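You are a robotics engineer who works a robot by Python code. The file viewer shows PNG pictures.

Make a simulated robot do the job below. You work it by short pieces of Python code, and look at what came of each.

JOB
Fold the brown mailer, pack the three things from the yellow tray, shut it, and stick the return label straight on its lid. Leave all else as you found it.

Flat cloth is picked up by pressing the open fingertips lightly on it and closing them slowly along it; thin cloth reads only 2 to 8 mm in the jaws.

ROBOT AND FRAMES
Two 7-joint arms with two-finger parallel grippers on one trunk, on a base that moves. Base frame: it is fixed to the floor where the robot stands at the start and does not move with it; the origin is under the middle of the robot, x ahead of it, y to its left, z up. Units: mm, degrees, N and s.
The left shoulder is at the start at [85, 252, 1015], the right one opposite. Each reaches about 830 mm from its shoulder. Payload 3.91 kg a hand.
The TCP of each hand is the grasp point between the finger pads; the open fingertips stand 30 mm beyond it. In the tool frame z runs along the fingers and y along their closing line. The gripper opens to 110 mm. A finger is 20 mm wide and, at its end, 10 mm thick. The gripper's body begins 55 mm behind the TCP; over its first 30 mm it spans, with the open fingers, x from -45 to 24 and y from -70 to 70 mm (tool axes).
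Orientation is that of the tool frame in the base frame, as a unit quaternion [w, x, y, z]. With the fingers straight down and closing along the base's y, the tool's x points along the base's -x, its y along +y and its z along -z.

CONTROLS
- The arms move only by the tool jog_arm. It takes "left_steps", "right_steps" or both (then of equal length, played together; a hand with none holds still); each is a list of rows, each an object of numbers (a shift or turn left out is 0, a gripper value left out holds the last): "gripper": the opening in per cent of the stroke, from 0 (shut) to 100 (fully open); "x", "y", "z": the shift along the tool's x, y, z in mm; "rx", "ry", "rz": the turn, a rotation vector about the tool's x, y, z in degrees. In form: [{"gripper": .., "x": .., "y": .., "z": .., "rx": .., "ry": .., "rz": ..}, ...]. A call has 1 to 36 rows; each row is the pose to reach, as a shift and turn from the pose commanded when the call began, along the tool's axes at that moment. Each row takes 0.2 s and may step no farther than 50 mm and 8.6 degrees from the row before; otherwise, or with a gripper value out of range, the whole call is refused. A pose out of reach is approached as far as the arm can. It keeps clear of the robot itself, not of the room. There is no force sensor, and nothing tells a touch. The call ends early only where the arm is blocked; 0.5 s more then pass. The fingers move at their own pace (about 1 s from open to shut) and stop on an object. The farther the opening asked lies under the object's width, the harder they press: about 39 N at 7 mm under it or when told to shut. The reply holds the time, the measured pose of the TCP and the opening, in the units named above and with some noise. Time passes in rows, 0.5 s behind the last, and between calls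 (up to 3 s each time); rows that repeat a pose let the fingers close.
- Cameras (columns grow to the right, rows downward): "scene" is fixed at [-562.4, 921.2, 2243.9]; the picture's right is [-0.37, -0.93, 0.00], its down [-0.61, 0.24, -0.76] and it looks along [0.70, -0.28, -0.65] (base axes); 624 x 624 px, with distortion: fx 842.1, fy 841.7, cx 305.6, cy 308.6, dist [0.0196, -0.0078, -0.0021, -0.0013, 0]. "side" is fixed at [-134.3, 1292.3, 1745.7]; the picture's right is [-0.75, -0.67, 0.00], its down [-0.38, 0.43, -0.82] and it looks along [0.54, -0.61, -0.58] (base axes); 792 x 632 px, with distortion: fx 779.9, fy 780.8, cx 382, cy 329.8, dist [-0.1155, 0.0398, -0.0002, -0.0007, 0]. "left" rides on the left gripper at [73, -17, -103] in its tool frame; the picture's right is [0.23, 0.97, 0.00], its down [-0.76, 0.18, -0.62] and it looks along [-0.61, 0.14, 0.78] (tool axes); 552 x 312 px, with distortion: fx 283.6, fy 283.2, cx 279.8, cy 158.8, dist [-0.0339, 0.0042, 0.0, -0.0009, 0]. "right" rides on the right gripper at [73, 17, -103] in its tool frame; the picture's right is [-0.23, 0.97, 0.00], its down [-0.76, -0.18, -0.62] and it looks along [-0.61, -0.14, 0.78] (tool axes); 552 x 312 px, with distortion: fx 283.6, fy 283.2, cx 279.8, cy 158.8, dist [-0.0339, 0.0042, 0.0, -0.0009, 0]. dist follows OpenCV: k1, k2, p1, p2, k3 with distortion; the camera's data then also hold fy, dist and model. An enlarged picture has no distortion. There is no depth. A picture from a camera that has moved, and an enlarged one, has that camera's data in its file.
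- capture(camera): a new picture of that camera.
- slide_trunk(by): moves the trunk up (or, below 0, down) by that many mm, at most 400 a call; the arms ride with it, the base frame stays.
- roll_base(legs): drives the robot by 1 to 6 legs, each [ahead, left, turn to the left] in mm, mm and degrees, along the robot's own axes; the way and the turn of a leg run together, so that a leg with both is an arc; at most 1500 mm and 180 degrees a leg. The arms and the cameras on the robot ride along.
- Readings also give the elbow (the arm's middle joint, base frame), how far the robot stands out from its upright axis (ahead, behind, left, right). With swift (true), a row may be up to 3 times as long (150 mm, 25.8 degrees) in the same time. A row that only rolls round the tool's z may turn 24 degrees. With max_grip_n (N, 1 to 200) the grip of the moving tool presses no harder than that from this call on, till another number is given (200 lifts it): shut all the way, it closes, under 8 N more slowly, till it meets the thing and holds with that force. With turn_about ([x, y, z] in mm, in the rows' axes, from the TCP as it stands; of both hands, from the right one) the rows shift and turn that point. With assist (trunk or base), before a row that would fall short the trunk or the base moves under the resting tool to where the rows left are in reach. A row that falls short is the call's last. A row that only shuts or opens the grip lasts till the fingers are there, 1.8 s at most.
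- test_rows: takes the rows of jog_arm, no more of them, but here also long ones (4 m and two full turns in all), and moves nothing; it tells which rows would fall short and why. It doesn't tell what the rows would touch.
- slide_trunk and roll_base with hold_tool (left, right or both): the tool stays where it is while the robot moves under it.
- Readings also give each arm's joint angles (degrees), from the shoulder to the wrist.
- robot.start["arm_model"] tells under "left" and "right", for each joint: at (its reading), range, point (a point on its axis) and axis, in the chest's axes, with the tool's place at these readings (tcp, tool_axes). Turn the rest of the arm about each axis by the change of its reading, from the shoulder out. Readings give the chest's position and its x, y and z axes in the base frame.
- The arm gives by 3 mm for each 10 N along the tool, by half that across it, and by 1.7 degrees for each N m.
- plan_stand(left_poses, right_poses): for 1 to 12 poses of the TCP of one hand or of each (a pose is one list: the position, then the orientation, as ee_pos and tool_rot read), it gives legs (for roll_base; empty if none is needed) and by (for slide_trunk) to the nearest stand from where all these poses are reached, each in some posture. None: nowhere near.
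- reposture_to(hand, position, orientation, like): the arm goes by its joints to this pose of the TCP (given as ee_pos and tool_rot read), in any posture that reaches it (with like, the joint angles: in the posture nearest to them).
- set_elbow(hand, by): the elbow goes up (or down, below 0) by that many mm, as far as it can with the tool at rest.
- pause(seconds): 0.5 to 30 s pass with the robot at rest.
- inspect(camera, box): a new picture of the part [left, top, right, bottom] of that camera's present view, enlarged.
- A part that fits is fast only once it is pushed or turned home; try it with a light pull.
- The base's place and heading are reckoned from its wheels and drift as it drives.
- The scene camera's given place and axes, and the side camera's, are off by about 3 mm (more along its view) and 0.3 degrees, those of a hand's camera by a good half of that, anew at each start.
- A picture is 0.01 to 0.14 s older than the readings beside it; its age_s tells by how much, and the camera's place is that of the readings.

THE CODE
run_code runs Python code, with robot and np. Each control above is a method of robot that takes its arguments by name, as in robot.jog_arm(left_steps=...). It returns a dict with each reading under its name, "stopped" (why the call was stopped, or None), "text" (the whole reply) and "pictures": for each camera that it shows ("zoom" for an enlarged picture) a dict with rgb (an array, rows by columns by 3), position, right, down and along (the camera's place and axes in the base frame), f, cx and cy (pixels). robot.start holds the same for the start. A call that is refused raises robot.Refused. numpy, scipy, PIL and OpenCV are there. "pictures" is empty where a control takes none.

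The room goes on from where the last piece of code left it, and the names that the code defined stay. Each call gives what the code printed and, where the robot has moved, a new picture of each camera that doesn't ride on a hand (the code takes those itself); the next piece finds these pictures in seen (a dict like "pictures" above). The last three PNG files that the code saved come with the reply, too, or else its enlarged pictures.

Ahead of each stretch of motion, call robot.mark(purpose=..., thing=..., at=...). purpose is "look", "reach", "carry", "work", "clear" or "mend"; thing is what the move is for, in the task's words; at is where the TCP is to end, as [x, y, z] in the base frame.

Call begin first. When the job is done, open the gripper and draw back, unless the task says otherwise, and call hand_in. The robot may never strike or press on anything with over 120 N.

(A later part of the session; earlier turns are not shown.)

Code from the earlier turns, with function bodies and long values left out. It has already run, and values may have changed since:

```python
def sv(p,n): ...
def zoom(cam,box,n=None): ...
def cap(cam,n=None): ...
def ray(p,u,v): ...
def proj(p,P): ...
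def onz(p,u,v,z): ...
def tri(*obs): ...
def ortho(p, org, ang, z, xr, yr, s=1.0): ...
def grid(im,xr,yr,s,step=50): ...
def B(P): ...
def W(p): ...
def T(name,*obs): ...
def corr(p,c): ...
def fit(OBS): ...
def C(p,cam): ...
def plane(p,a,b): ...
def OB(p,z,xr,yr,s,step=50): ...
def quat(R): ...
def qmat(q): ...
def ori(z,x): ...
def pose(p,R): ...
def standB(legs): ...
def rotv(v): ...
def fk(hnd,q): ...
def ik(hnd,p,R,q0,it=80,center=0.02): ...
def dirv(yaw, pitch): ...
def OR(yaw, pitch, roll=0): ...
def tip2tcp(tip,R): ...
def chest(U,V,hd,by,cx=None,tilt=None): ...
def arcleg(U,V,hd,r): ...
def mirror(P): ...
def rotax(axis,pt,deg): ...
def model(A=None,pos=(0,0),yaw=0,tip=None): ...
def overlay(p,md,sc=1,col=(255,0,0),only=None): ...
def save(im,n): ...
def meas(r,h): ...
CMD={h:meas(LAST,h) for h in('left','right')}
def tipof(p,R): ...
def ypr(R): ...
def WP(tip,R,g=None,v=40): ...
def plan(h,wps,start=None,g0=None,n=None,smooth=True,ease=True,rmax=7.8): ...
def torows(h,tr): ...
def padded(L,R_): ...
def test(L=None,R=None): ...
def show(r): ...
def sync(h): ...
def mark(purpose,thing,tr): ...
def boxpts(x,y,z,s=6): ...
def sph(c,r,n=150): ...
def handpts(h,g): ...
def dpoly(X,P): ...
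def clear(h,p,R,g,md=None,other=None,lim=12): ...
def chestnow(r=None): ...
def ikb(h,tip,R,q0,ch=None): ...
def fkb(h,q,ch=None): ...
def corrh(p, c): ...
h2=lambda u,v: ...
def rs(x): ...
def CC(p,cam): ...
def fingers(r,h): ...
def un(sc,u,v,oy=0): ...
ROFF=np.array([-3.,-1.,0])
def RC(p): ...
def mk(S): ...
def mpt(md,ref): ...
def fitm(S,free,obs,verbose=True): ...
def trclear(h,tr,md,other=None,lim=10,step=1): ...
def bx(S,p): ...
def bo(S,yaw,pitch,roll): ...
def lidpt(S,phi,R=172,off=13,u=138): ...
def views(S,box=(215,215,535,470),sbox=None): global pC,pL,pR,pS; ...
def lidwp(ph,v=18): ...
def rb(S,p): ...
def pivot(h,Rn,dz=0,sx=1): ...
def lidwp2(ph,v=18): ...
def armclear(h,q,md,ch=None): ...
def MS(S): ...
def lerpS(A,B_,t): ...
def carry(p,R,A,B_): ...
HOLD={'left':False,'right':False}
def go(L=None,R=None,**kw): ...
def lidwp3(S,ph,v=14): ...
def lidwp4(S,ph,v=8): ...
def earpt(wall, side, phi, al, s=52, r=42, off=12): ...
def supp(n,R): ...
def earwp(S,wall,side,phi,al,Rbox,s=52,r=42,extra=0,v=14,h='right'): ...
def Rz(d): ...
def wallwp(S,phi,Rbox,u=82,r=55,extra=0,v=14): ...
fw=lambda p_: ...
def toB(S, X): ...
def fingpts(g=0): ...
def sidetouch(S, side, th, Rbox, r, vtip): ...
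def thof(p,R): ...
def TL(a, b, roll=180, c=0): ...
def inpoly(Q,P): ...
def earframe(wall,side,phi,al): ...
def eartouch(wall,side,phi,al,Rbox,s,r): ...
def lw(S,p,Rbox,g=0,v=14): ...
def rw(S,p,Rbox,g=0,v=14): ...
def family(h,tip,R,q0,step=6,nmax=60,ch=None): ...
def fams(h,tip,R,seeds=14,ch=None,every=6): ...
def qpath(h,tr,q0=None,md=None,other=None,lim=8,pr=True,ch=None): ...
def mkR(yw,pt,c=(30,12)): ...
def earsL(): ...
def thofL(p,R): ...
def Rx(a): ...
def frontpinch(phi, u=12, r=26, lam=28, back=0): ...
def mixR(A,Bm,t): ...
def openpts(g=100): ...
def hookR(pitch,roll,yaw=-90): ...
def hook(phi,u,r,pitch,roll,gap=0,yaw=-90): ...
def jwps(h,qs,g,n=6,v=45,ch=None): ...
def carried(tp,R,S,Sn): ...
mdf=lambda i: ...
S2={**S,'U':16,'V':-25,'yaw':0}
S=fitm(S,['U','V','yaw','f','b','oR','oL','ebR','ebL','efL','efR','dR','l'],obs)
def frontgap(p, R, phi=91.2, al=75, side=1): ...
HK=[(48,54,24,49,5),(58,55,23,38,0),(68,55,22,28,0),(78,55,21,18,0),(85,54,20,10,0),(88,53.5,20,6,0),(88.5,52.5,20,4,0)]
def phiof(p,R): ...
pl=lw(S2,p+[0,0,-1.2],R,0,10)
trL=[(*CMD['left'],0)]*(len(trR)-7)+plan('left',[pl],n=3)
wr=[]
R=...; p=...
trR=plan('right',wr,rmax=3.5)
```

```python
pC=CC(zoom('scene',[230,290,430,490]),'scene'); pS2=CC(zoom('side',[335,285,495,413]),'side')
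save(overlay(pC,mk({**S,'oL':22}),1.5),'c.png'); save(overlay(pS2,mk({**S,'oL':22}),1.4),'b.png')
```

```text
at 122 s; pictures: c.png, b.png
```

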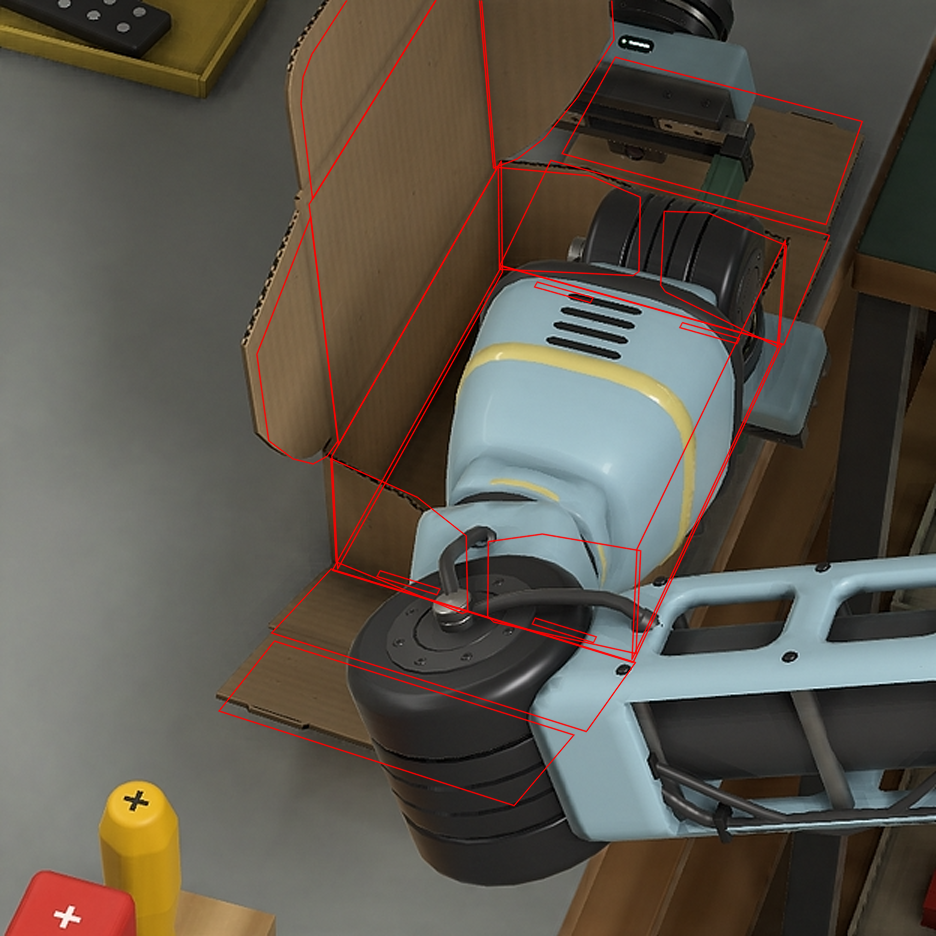

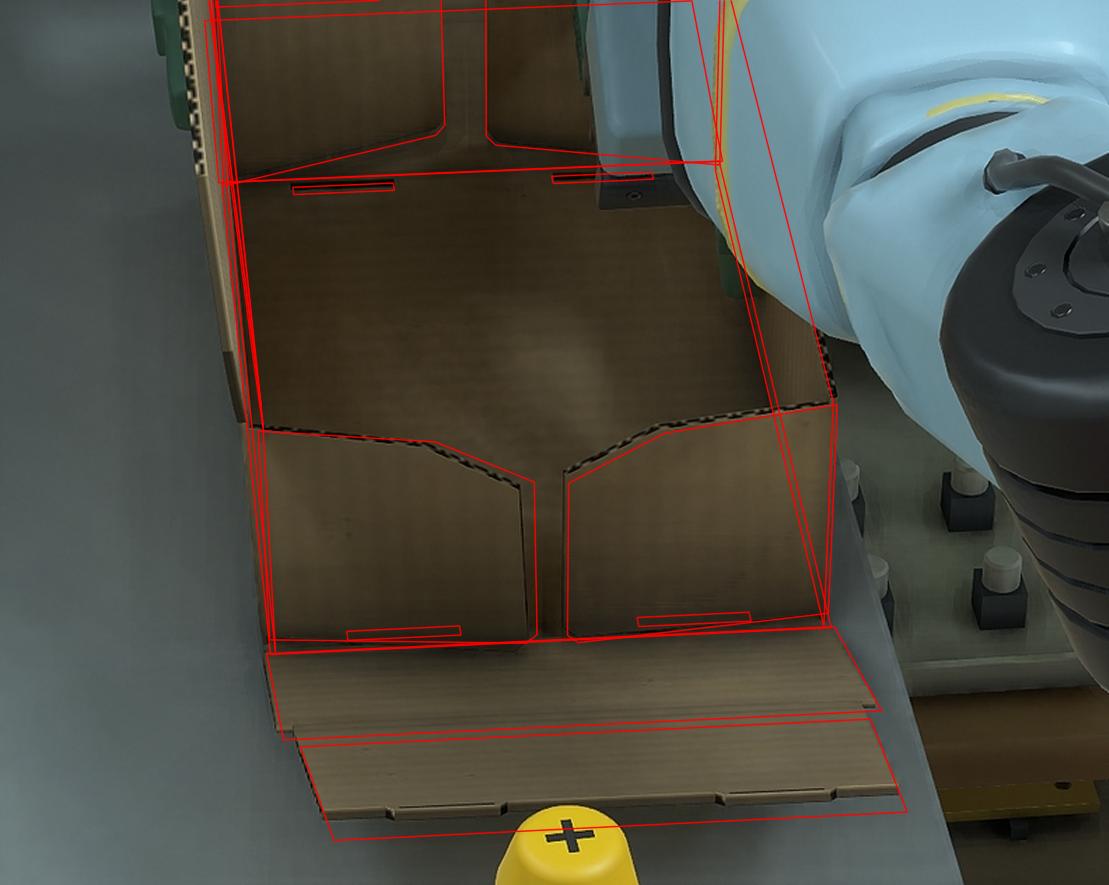

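```python
S.update(oL=25,ebL=77,efL=88,b=87,f=91,V=-22.6)
def flapframe(side,th,psi,strip=None):
    st=psi/2 if strip is None else strip
    dv=lambda a:np.array([side*np.cos(np.radians(a)),0,np.sin(np.radians(a))]); nv=lambda a:np.array([side*np.sin(np.radians(a)),0,-np.cos(np.radians(a))])
    O=np.array([side*116,0,1.5])+77.5*dv(th)+6.5*dv(th+st)
    return O,dv(th+psi),nv(th+psi)
def onefinger(R,inward):
    # points of the finger on the 'inward' side, relative to the centre of its pad's end edge
    sg=np.sign(R[:,1]@inward); X=openpts(0)[0 if sg>0 else 1]
    return X@R.T,sg*R[:,1]
def rolltouch(side,th,psi,R,r,v,w,strip=None):
    O,d,n=flapframe(side,th,psi,strip); X,yin=onefinger(R,np.array([-side,0,0.]))
    rr=X@d+r; m=(rr>-84 if psi==0 else rr>0)&(rr<78)&(np.abs(X[:,1]+v)<np.interp(rr,[0,75],[74,70.5]))
    i=np.argmin(np.where(m,X@n,1e9)); pad=O+r*d+np.array([0,v,0])+(1.5-X[i]@n)*n
    return pad-yin*w/2,pad,(round(rr[i]),round(X[i,1]+v))
WOP=60; G=WOP/1.1
LF=[(25,26,-56,42),(35,26,-55,42),(48,30,-52,46),(62,38,-42,54),(76,48,-24,65),(90,57,-6,76)]
wl=[]
for th,r_,v_,pt in LF:
    Rb=OR(0,pt,180); c,pad,ct=rolltouch(-1,th,0,Rb,r_,v_,WOP); print(th,c.round(1),pad.round(1),ct); wl.append(lw(S,c,Rb,G,16))
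RL=[(20,56),(40,55),(60,53),(80,52)]
for psi,r_ in RL:
    Rb=OR(0,80,180); c,pad,ct=rolltouch(-1,90.5,psi,Rb,r_,0,WOP); print(psi,c.round(1),pad.round(1),ct); wl.append(lw(S,c,Rb,G,14))
c0,_,_=rolltouch(-1,25,0,OR(0,42,180),26,-56,WOP)
p0,R0=CMD['left']; tp=tipof(p0,R0); Rf=OR(0,42,180)
pre=[WP(tp,R0,30,40),WP(tp-68*R0[:,2],R0,35,28),lw(S,(-85,-88,104),mixR(R0,Rf,.33),40,35),lw(S,(-170,-92,86),mixR(R0,Rf,.72),50,35),lw(S,(c0[0]-2,-96,40),mixR(R0,Rf,.95),G,32),lw(S,(c0[0]-2,-86,14),Rf,G,20),lw(S,(c0[0]-1,-57,11.5),Rf,G,16)]
trA=plan('left',pre+wl[1:6]); print(len(trA))
qL=qpath('left',trA,md=mk(S),other=(*CMD['right'],100),lim=10); r=test(trA,None)
```

```text
25 [-259.8  -56.    17.7] [-229.8  -56.    17.7] (24, -72)
35 [-255.1  -55.    37.4] [-225.1  -55.    37.4] (30, -71)
48 [-248.4  -52.    62.7] [-218.4  -52.    62.7] (45, -71)
62 [-238.   -42.    90.7] [-208.   -42.    90.7] (77, -70)
76 [-201.6  -24.   123.7] [-171.6  -24.   123.7] (78, -47)
90 [-157.    -6.   142.5] [-127.    -6.   142.5] (78, -19)
20 [-134.5   -0.   141.6] [-104.5    0.   141.6] (59, -10)
40 [-114.3   -0.   132.9] [-84.3   0.  132.9] (61, -10)
60 [-99.2  -0.  116.6] [-69.2   0.  116.6] (61, -10)
80 [-90.4  -0.   96.2] [-60.4   0.   96.2] (61, -10)
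33
0 [  34. -101.   26.] [ 84.  12. -96. 100.  68. -55.  -2.]  [-372. -130. 1089.] {'fing-f': 2} {}
1 [  34. -101.   27.] [ 84.  13. -96. 100.  68. -55.  -2.]  [-372. -130. 1089.] {} {}
2 [  25. -101.   49.] [ 86.  14. -95. 103.  70. -57.  -1.]  [-383. -127. 1101.] {} {}
3 [   9. -100.   80.] [ 89.  17. -93. 108.  73. -59.  -0.]  [-401. -125. 1119.] {} {}
4 [  -7. -100.   91.] [ 89.  21. -93. 113.  69. -60.   6.]  [-420. -129. 1123.] {} {}
5 [ -25. -103.   97.] [ 89.  25. -92. 119.  62. -61.  17.]  [-441. -137. 1121.] {} {}
6 [ -43. -107.  102.] [ 87.  28. -92. 125.  54. -63.  28.]  [-460. -147. 1115.] {} {}
7 [ -62. -110.  104.] [ 85.  31. -91. 130.  46. -66.  37.]  [-475. -159. 1107.] {} {}
8 [ -80. -111.  104.] [ 82.  34. -91. 134.  39. -70.  45.]  [-488. -170. 1097.] {} {}
9 [ -97. -112.  101.] [ 79.  35. -91. 137.  31. -74.  53.]  [-496. -182. 1086.] {} {}
10 [-113. -113.   98.] [ 76.  37. -91. 140.  24. -78.  60.]  [-503. -193. 1073.] {} {}
11 [-131. -113.   93.] [ 73.  38. -92. 142.  17. -83.  66.]  [-509. -206. 1062.] {} {}
12 [-152. -114.   87.] [ 69.  40. -92. 143.  10. -87.  71.]  [-516. -220. 1051.] {} {}
13 [-182. -115.   78.] [ 66.  44. -93. 144.   4. -88.  76.]  [-534. -241. 1047.] {} {}
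14 [-220. -117.   62.] [ 62.  49. -94. 144.  -3. -86.  81.]  [-559. -270. 1050.] {} {}
15 [-245. -118.   45.] [ 58.  51. -95. 143.  -9. -86.  87.]  [-567. -288. 1046.] {} {}
16 [-246. -115.   25.] [ 56.  49. -95. 139. -12. -87.  91.]  [-558. -290. 1032.] {} {}
17 [-246. -105.   13.] [ 55.  48. -94. 135. -13. -87.  92.]  [-551. -288. 1025.] {'fing-bench': 6} {}
18 [-246.  -86.   12.] [ 57.  47. -93. 133. -10. -85.  92.]  [-549. -280. 1028.] {'fing-bench': 4} {}
19 [-245.  -78.   14.] [ 58.  47. -93. 132.  -9. -85.  91.]  [-548. -277. 1030.] {'fing-bench': 6, 'fing-iL': 5} {}
20 [-241.  -78.   32.] [ 59.  46. -92. 135.  -7. -87.  90.]  [-547. -271. 1033.] {'fing-iL': 0} {}
21 [-237.  -76.   47.] [ 61.  46. -90. 136.  -2. -89.  89.]  [-544. -263. 1037.] {'fing-iL': 0} {}
22 [-233.  -74.   61.] [ 63.  45. -88. 138.   4. -92.  87.]  [-541. -254. 1043.] {'fing-iL': 3} {}
23 [-229.  -71.   74.] [ 65.  44. -85. 138.  11. -94.  86.]  [-537. -242. 1049.] {} {}
24 [-225.  -66.   86.] [ 68.  43. -81. 138.  20. -95.  84.]  [-531. -230. 1056.] {} {}
25 [-218.  -61.   97.] [ 70.  41. -79. 136.  27. -97.  83.]  [-523. -218. 1062.] {} {}
26 [-209.  -56.  107.] [ 72.  38. -76. 134.  33. -99.  82.]  [-511. -205. 1066.] {} {}
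27 [-197.  -51.  116.] [  74.   36.  -74.  132.   38. -101.   82.]  [-498. -192. 1070.] {} {}
28 [-186.  -46.  124.] [  75.   33.  -73.  128.   43. -103.   81.]  [-484. -180. 1073.] {} {}
29 [-174.  -41.  130.] [  77.   30.  -71.  125.   47. -104.   80.]  [-469. -170. 1077.] {} {}
30 [-162.  -36.  136.] [  78.   27.  -70.  121.   51. -105.   79.]  [-454. -160. 1080.] {} {}
31 [-148.  -31.  141.] [  79.   24.  -69.  117.   55. -106.   79.]  [-438. -151. 1084.] {} {}
32 [-141.  -28.  142.] [  80.   22.  -68.  114.   56. -107.   78.]  [-429. -147. 1085.] {} {}
left hand would fall short: row 14, 15 (row 14: joint 4 at its end (1 is at the shoulder); short by 10.0 mm and 2.0 degrees; another posture of the arm reaches the last pose; with assist the robot looks for a place from which the rows are in reach)
at 122 s; pictures: scene, side
```

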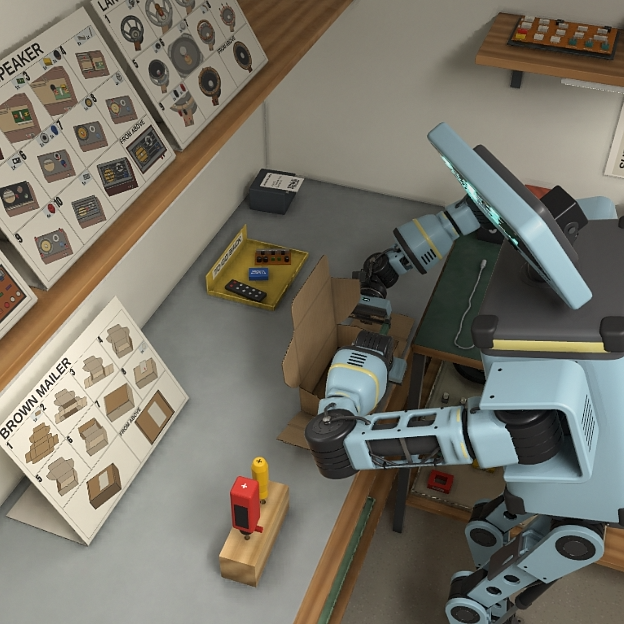

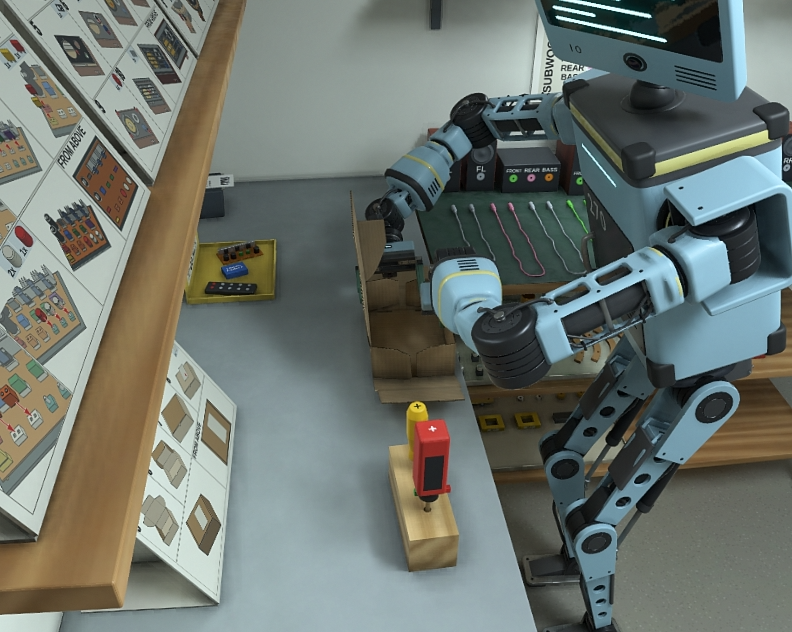

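```python
Rf=OR(-8,42,180); c0,_,_=rolltouch(-1,25,0,Rf,26,-56,WOP)
pre=[WP(tp,R0,30,40),WP(tp-68*R0[:,2],R0,35,28),lw(S,(-85,-84,106),mixR(R0,Rf,.36),40,35),lw(S,(-170,-82,88),mixR(R0,Rf,.8),50,35),lw(S,(c0[0]-2,-95,42),Rf,G,32),lw(S,(c0[0]-2,-88,14),Rf,G,20),lw(S,(c0[0]-1,c0[1]-1,12),Rf,G,16)]
wl=[]
for (th,r_,v_,pt),yw in zip(LF[1:],[-7,-5,-3,-1,0]):
    Rb=OR(yw,pt,180); c,pad,ct=rolltouch(-1,th,0,Rb,r_,v_,WOP); wl.append(lw(S,c,Rb,G,16))
trA=plan('left',pre+wl); trA=[(p0,R0,22)]+trA[1:]; print(len(trA))
pr,Rr=CMD['right']; trR=[(pr-np.array([0,0,1.5]),Rr,100)]
r=test(trA,trR)
if 'every row' in r['text']:
    mark('work','left side flap of the brown mailer',trA)
    HOLD['left']=False
    r=go(trA,trR)
    S.update(oL=90,ebL=90,efL=90)
    views(S,(255,205,505,405),(220,240,430,450))
```

```text
34
every row is in reach
left tip [-142.9  -29.1  144.1] ypr [  -1.3   76.  -178.8] meas-cmd [-1.3 -0.7  1.6] [-0.   0.3  0.2] open 59.6 q [  86.   24.  -75.  115.   61. -102.   82.] elb [-439. -139. 1112.]
right tip [85.8 -0.4 59. ] ypr [-90.3  20.    5. ] meas-cmd [ 0.5 -0.2  3.5] [-1. -0.  0.] open 110.2 q [  83.   54. -103.   86.  -12.   48. -111.] elb [ 432. -217. 1123.]
t 128.9 stopped None chest [ -70. -446. 1225.]
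at 129 s; pictures: scene, side, a.png, b.png, c.png
```

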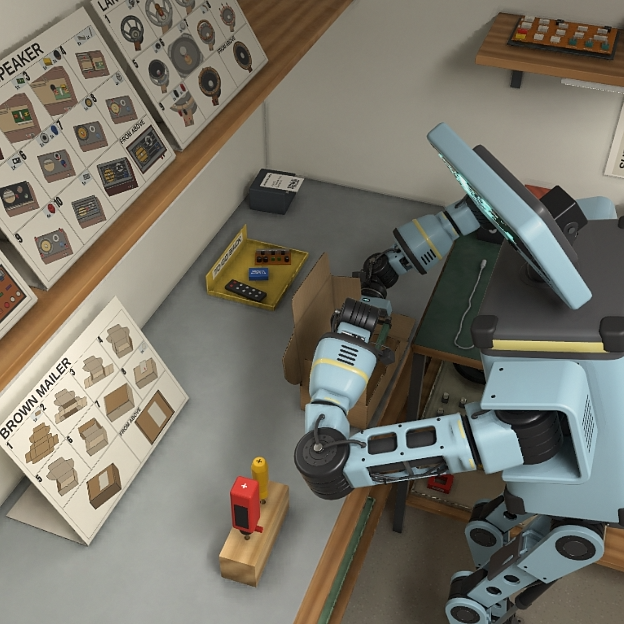

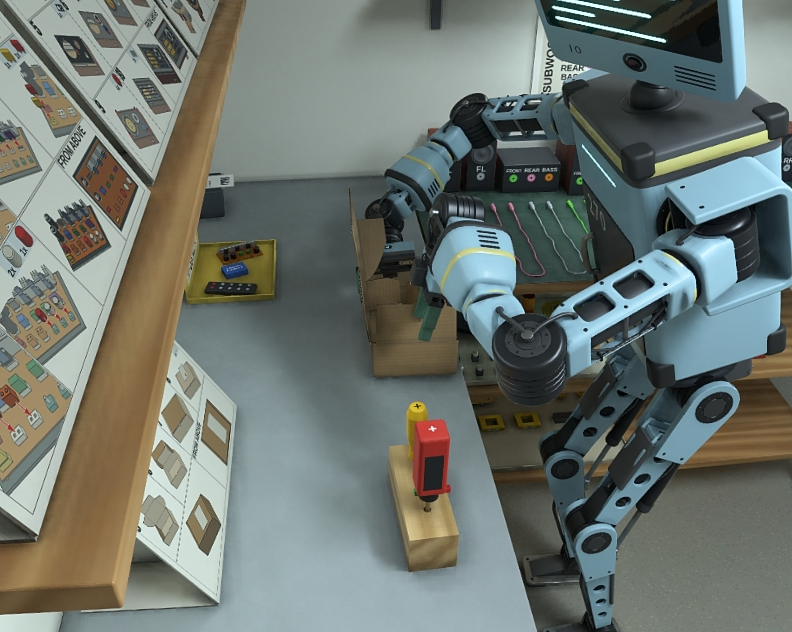

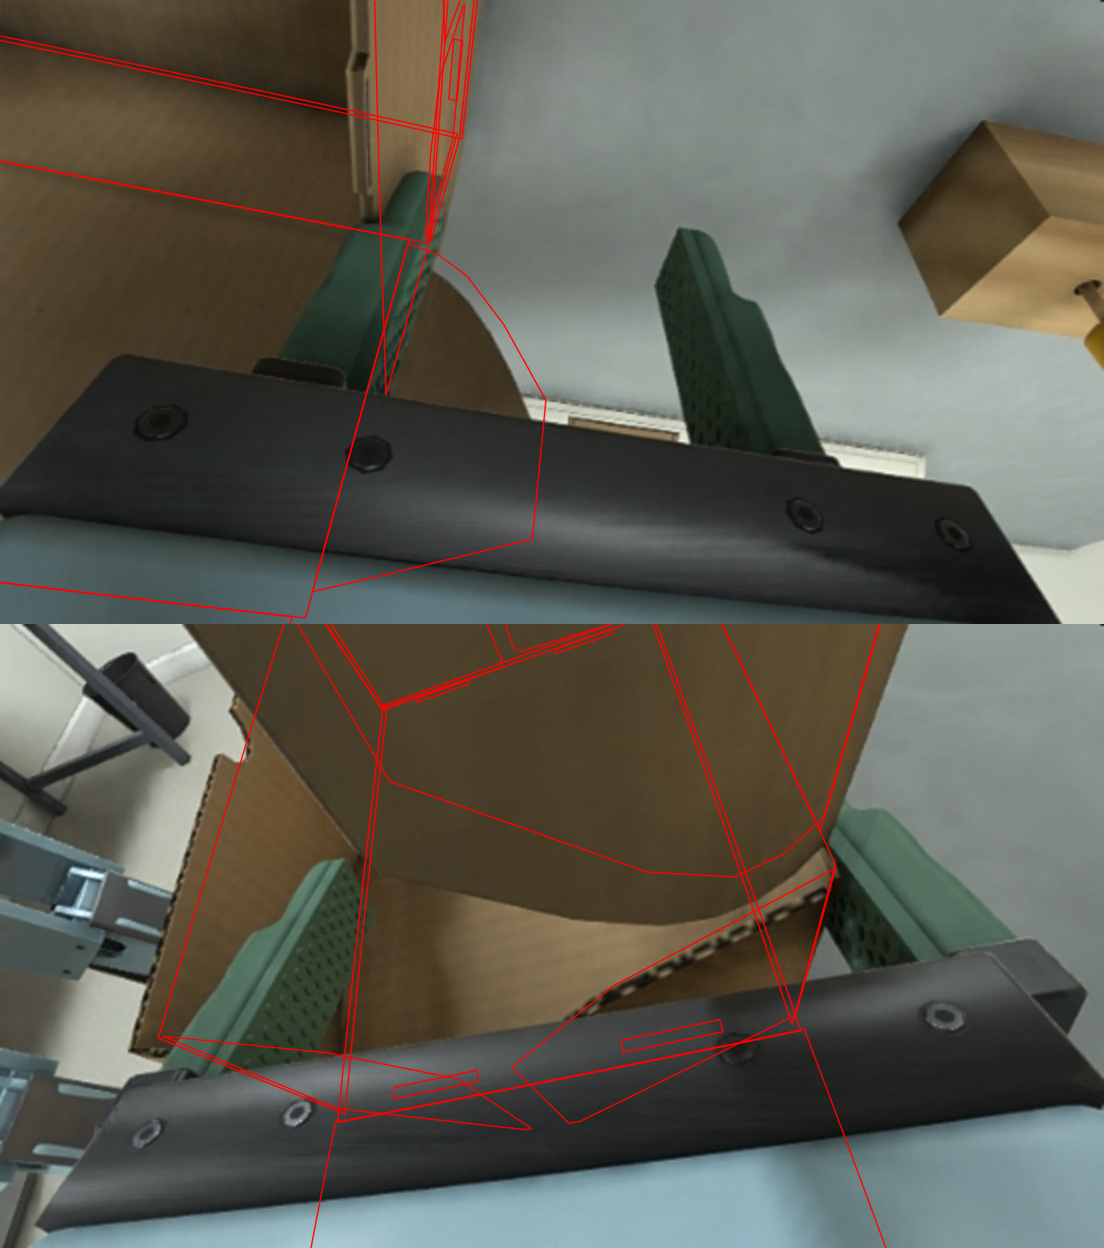

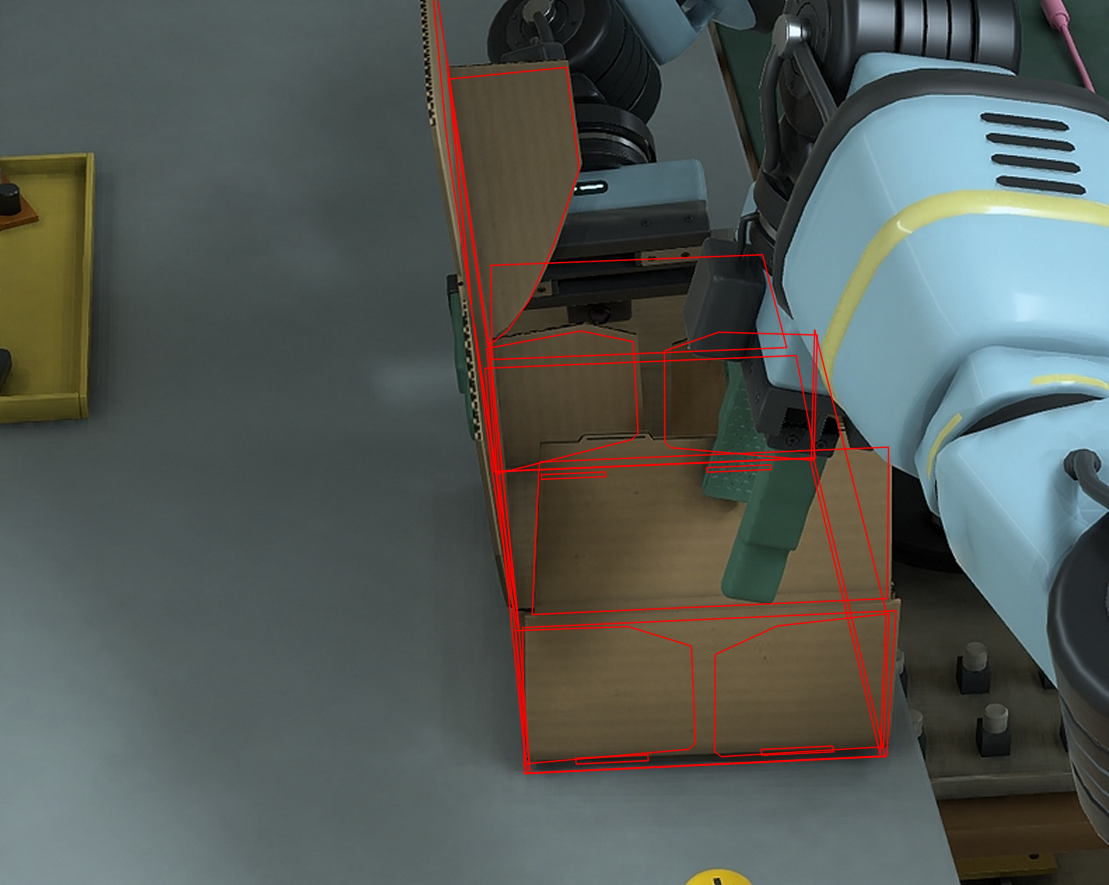

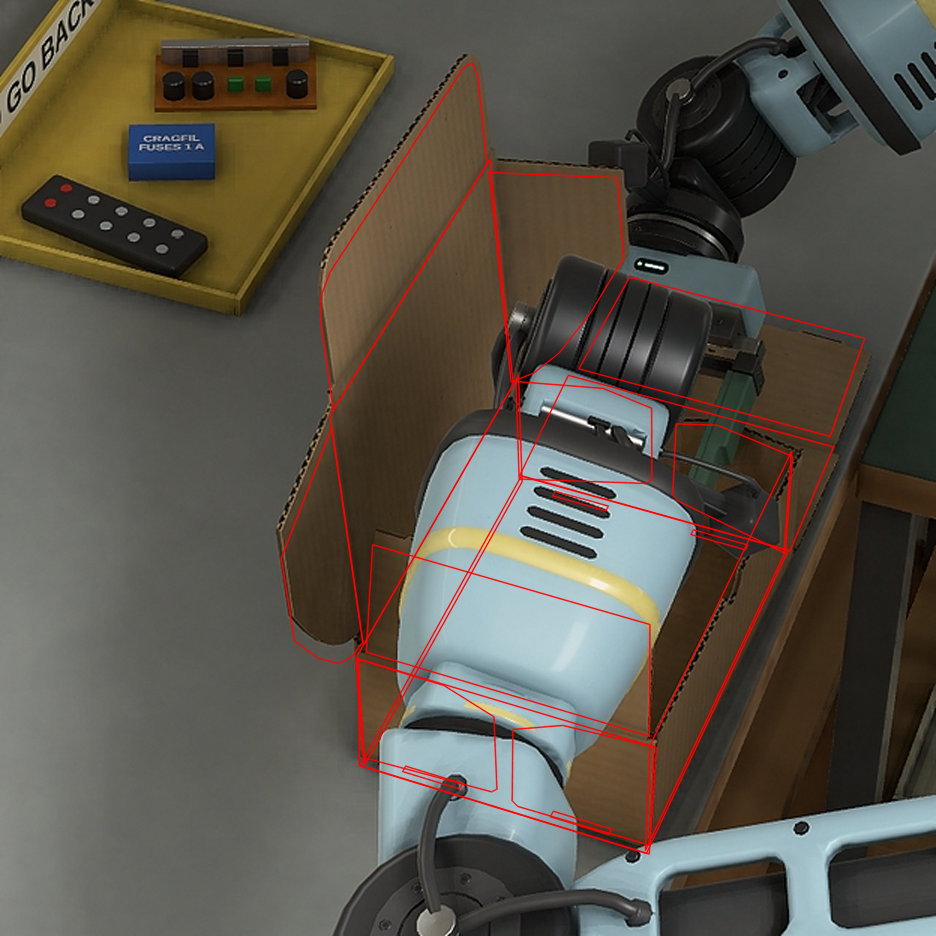

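```python
wl=[]
for psi,r_ in [(15,53),(35,52),(58,52),(82,52)]:
    Rb=OR(0,80,180); c,pad,ct=rolltouch(-1,90.5,psi,Rb,r_,0,WOP); print(psi,c.round(1),ct); wl.append(lw(S,c,Rb,G,12))
trL=plan('left',wl); print(len(trL)); r=test(trL,None)
if 'every row' in r['text']:
    mark('work','left inner wall of the brown mailer',trL)
    r=go(trL,None)
    S.update(iL=82)
    views(S,(295,235,495,395),(220,240,430,450))
```

```text
15 [-140.7   -0.   139.4] (55, -10)
35 [-121.    -0.   133.1] (57, -10)
58 [-101.5   -0.   117.8] (60, -10)
82 [-89.9  -0.   94. ] (61, -10)
9
every row is in reach
left tip [-73.5 -24.   96.1] ypr [  0.2  79.7 179.9] meas-cmd [ 0.8 -1.8  2. ] [ 0.3 -0.  -0. ] open 59.4 q [ 84.  12. -79. 101.  58. -98.  81.] elb [-372. -124. 1090.]
right tip [83.3 -0.1 58.5] ypr [-90.2  20.    5.1] meas-cmd [-2.  0.  3.] [-1.  -0.  -0.1] open 110.2 q [  83.   54. -102.   86.  -12.   47. -111.] elb [ 432. -216. 1121.]
t 131.1 stopped None chest [ -70. -446. 1224.]
at 131 s; pictures: scene, side, a.png, b.png, c.png
```

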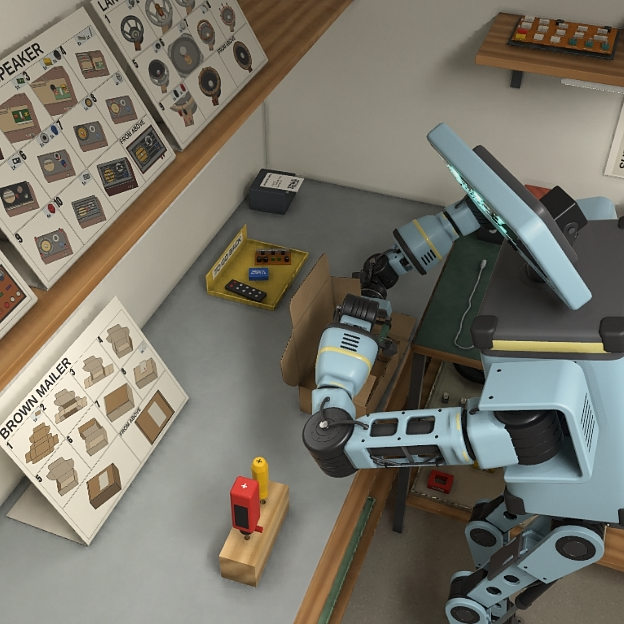

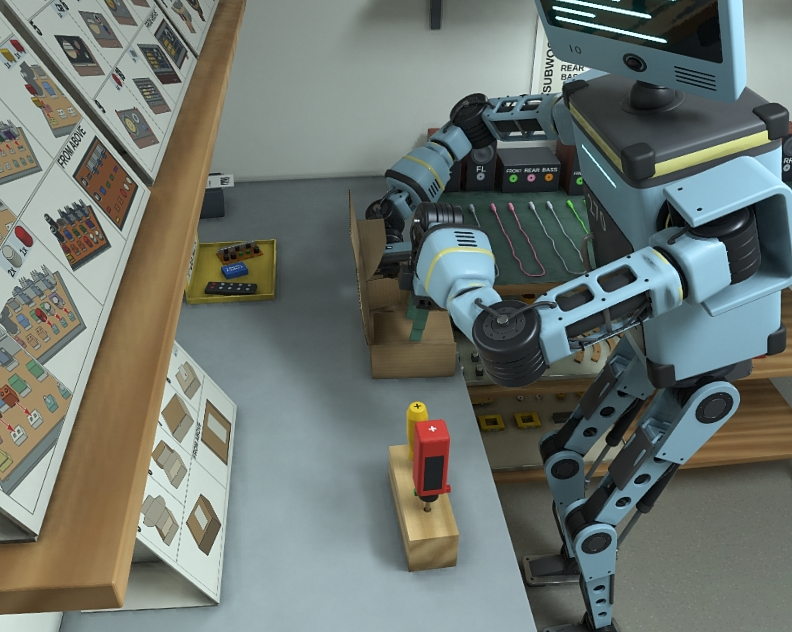

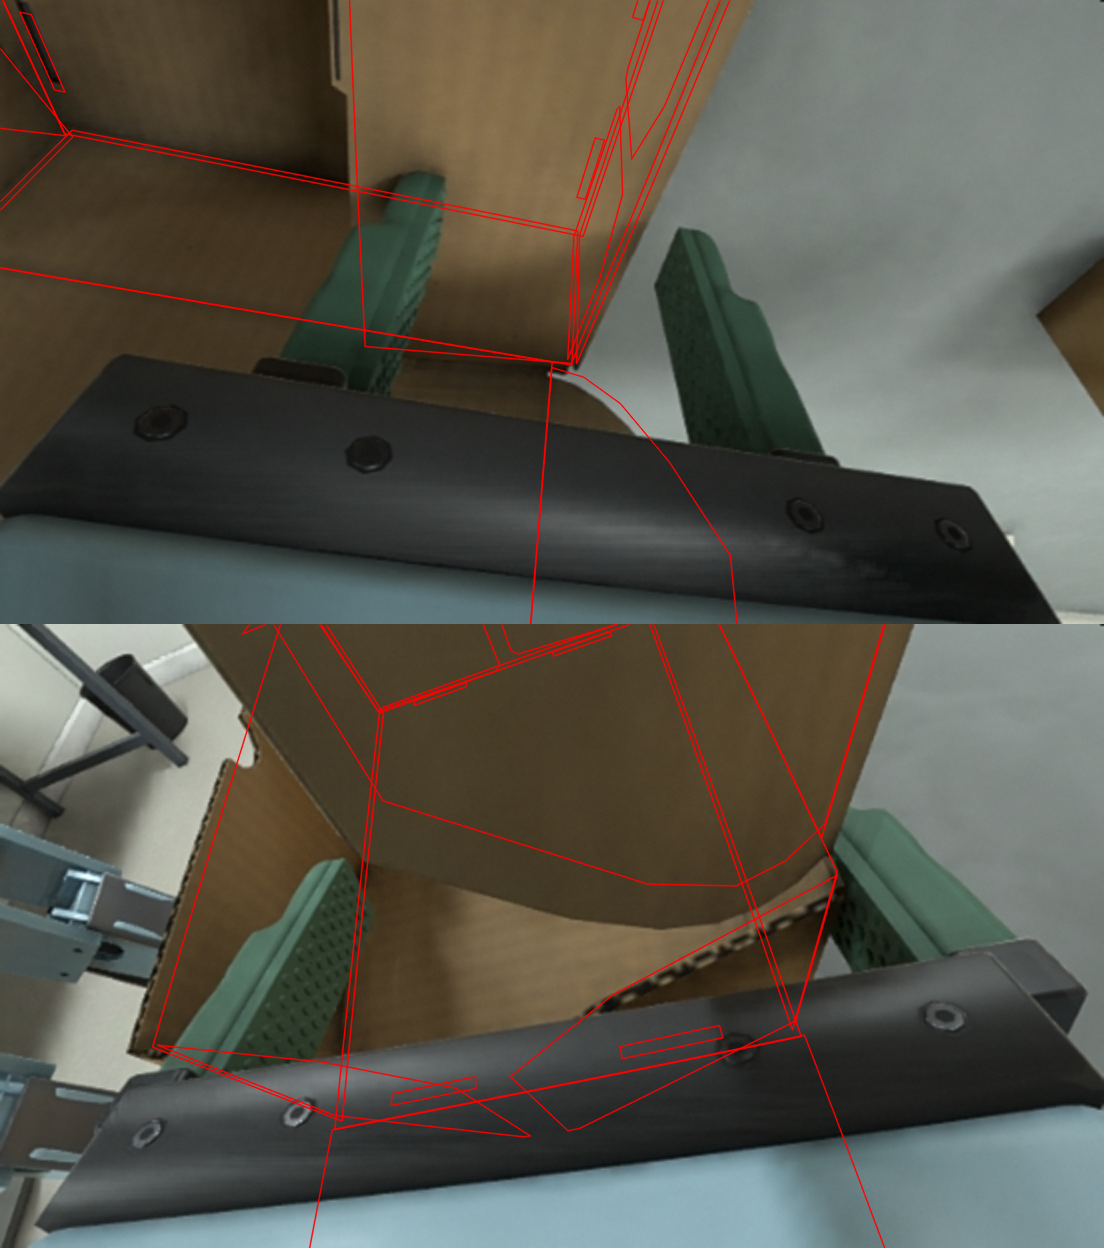

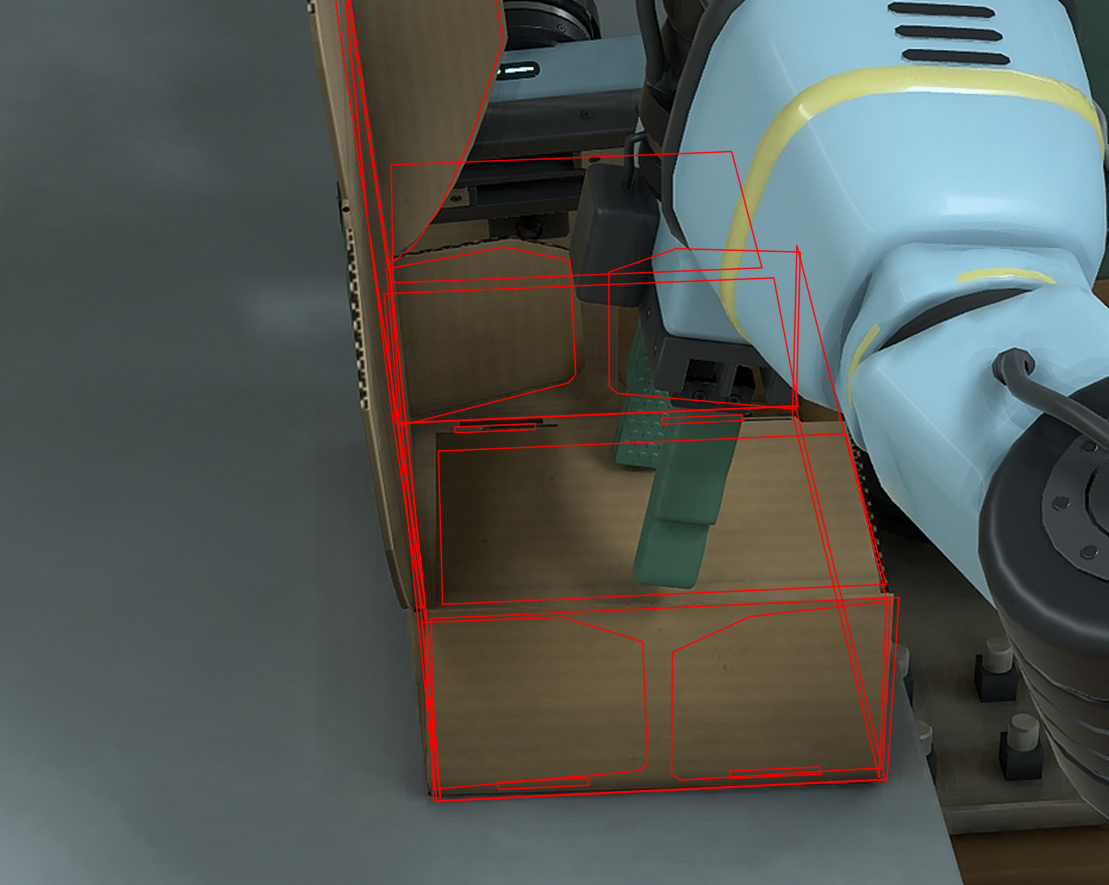

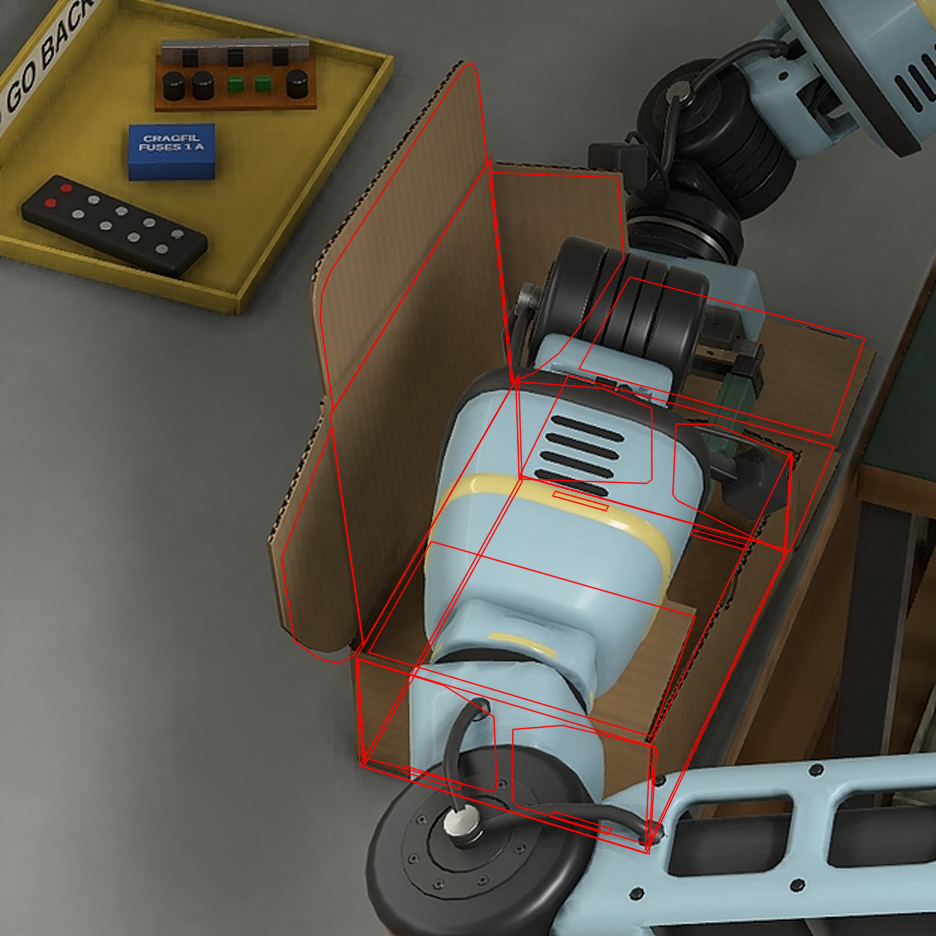

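```python
S.update(U=15.2,V=-21.8,yaw=-0.5)
wl=[]
Rb=OR(0,80,180)
for psi,r_,uo in [(95,52,-127.5),(110,54,-126),(125,56,-122),(140,58,-120),(153,60,-119),(163,61,-118.7)]:
    c,pad,ct=rolltouch(-1,90,psi,Rb,r_,0,60); w=pad[0]-uo; c=pad-np.array([w/2,0,0]); print(psi,c.round(1),round(w,1),ct); wl.append(lw(S,c,Rb,w/1.1,10))
trL=plan('left',wl); print(len(trL),[round(t[2]) for t in trL])
# the jaws answer about one row sooner than the arm: hold closing back by one row
gs=[t[2] for t in trL]; gs2=[max(g,gs[max(i-1,0)]) for i,g in enumerate(gs)]
trL=[(p,R,g) for (p,R,_),g in zip(trL,gs2)]+[trL[-1]]
r=test(trL,None)
if 'every row' in r['text']:
    r=go(trL,None)
    S.update(iL=163)
    views(S,(295,235,495,395),(220,240,430,450))
```

```text
95 [-93.4   0.   81. ] 68.3 (52, -10)
110 [-92.6   0.   66.3] 66.8 (54, -10)
125 [-92.6   0.   51.6] 58.8 (56, -10)
140 [-95.6   0.   38. ] 48.9 (59, -10)
153 [-99.9   0.   27.9] 38.2 (61, -10)
163 [-104.4    0.    22.1] 28.6 (62, -10)
9 [57, 62, 61, 58, 54, 48, 41, 32, 26]
every row is in reach
left tip [-88.4 -22.   23. ] ypr [  -0.6   80.3 -179. ] meas-cmd [ 0.9 -0.9  0.9] [-0.3  0.2  0.1] open 29.1 q [ 78.  15. -84.  97.  53. -90.  78.] elb [-382. -147. 1064.]
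right tip [83.5 -0.5 58.3] ypr [-90.2  20.    5.1] meas-cmd [-1.8 -0.3  2.8] [-1.  -0.  -0.1] open 110.1 q [  83.   54. -102.   86.  -12.   47. -111.] elb [ 429. -216. 1123.]
t 133.6 stopped None chest [ -69. -446. 1225.]
at 134 s; pictures: scene, side, a.png, b.png, c.png
```

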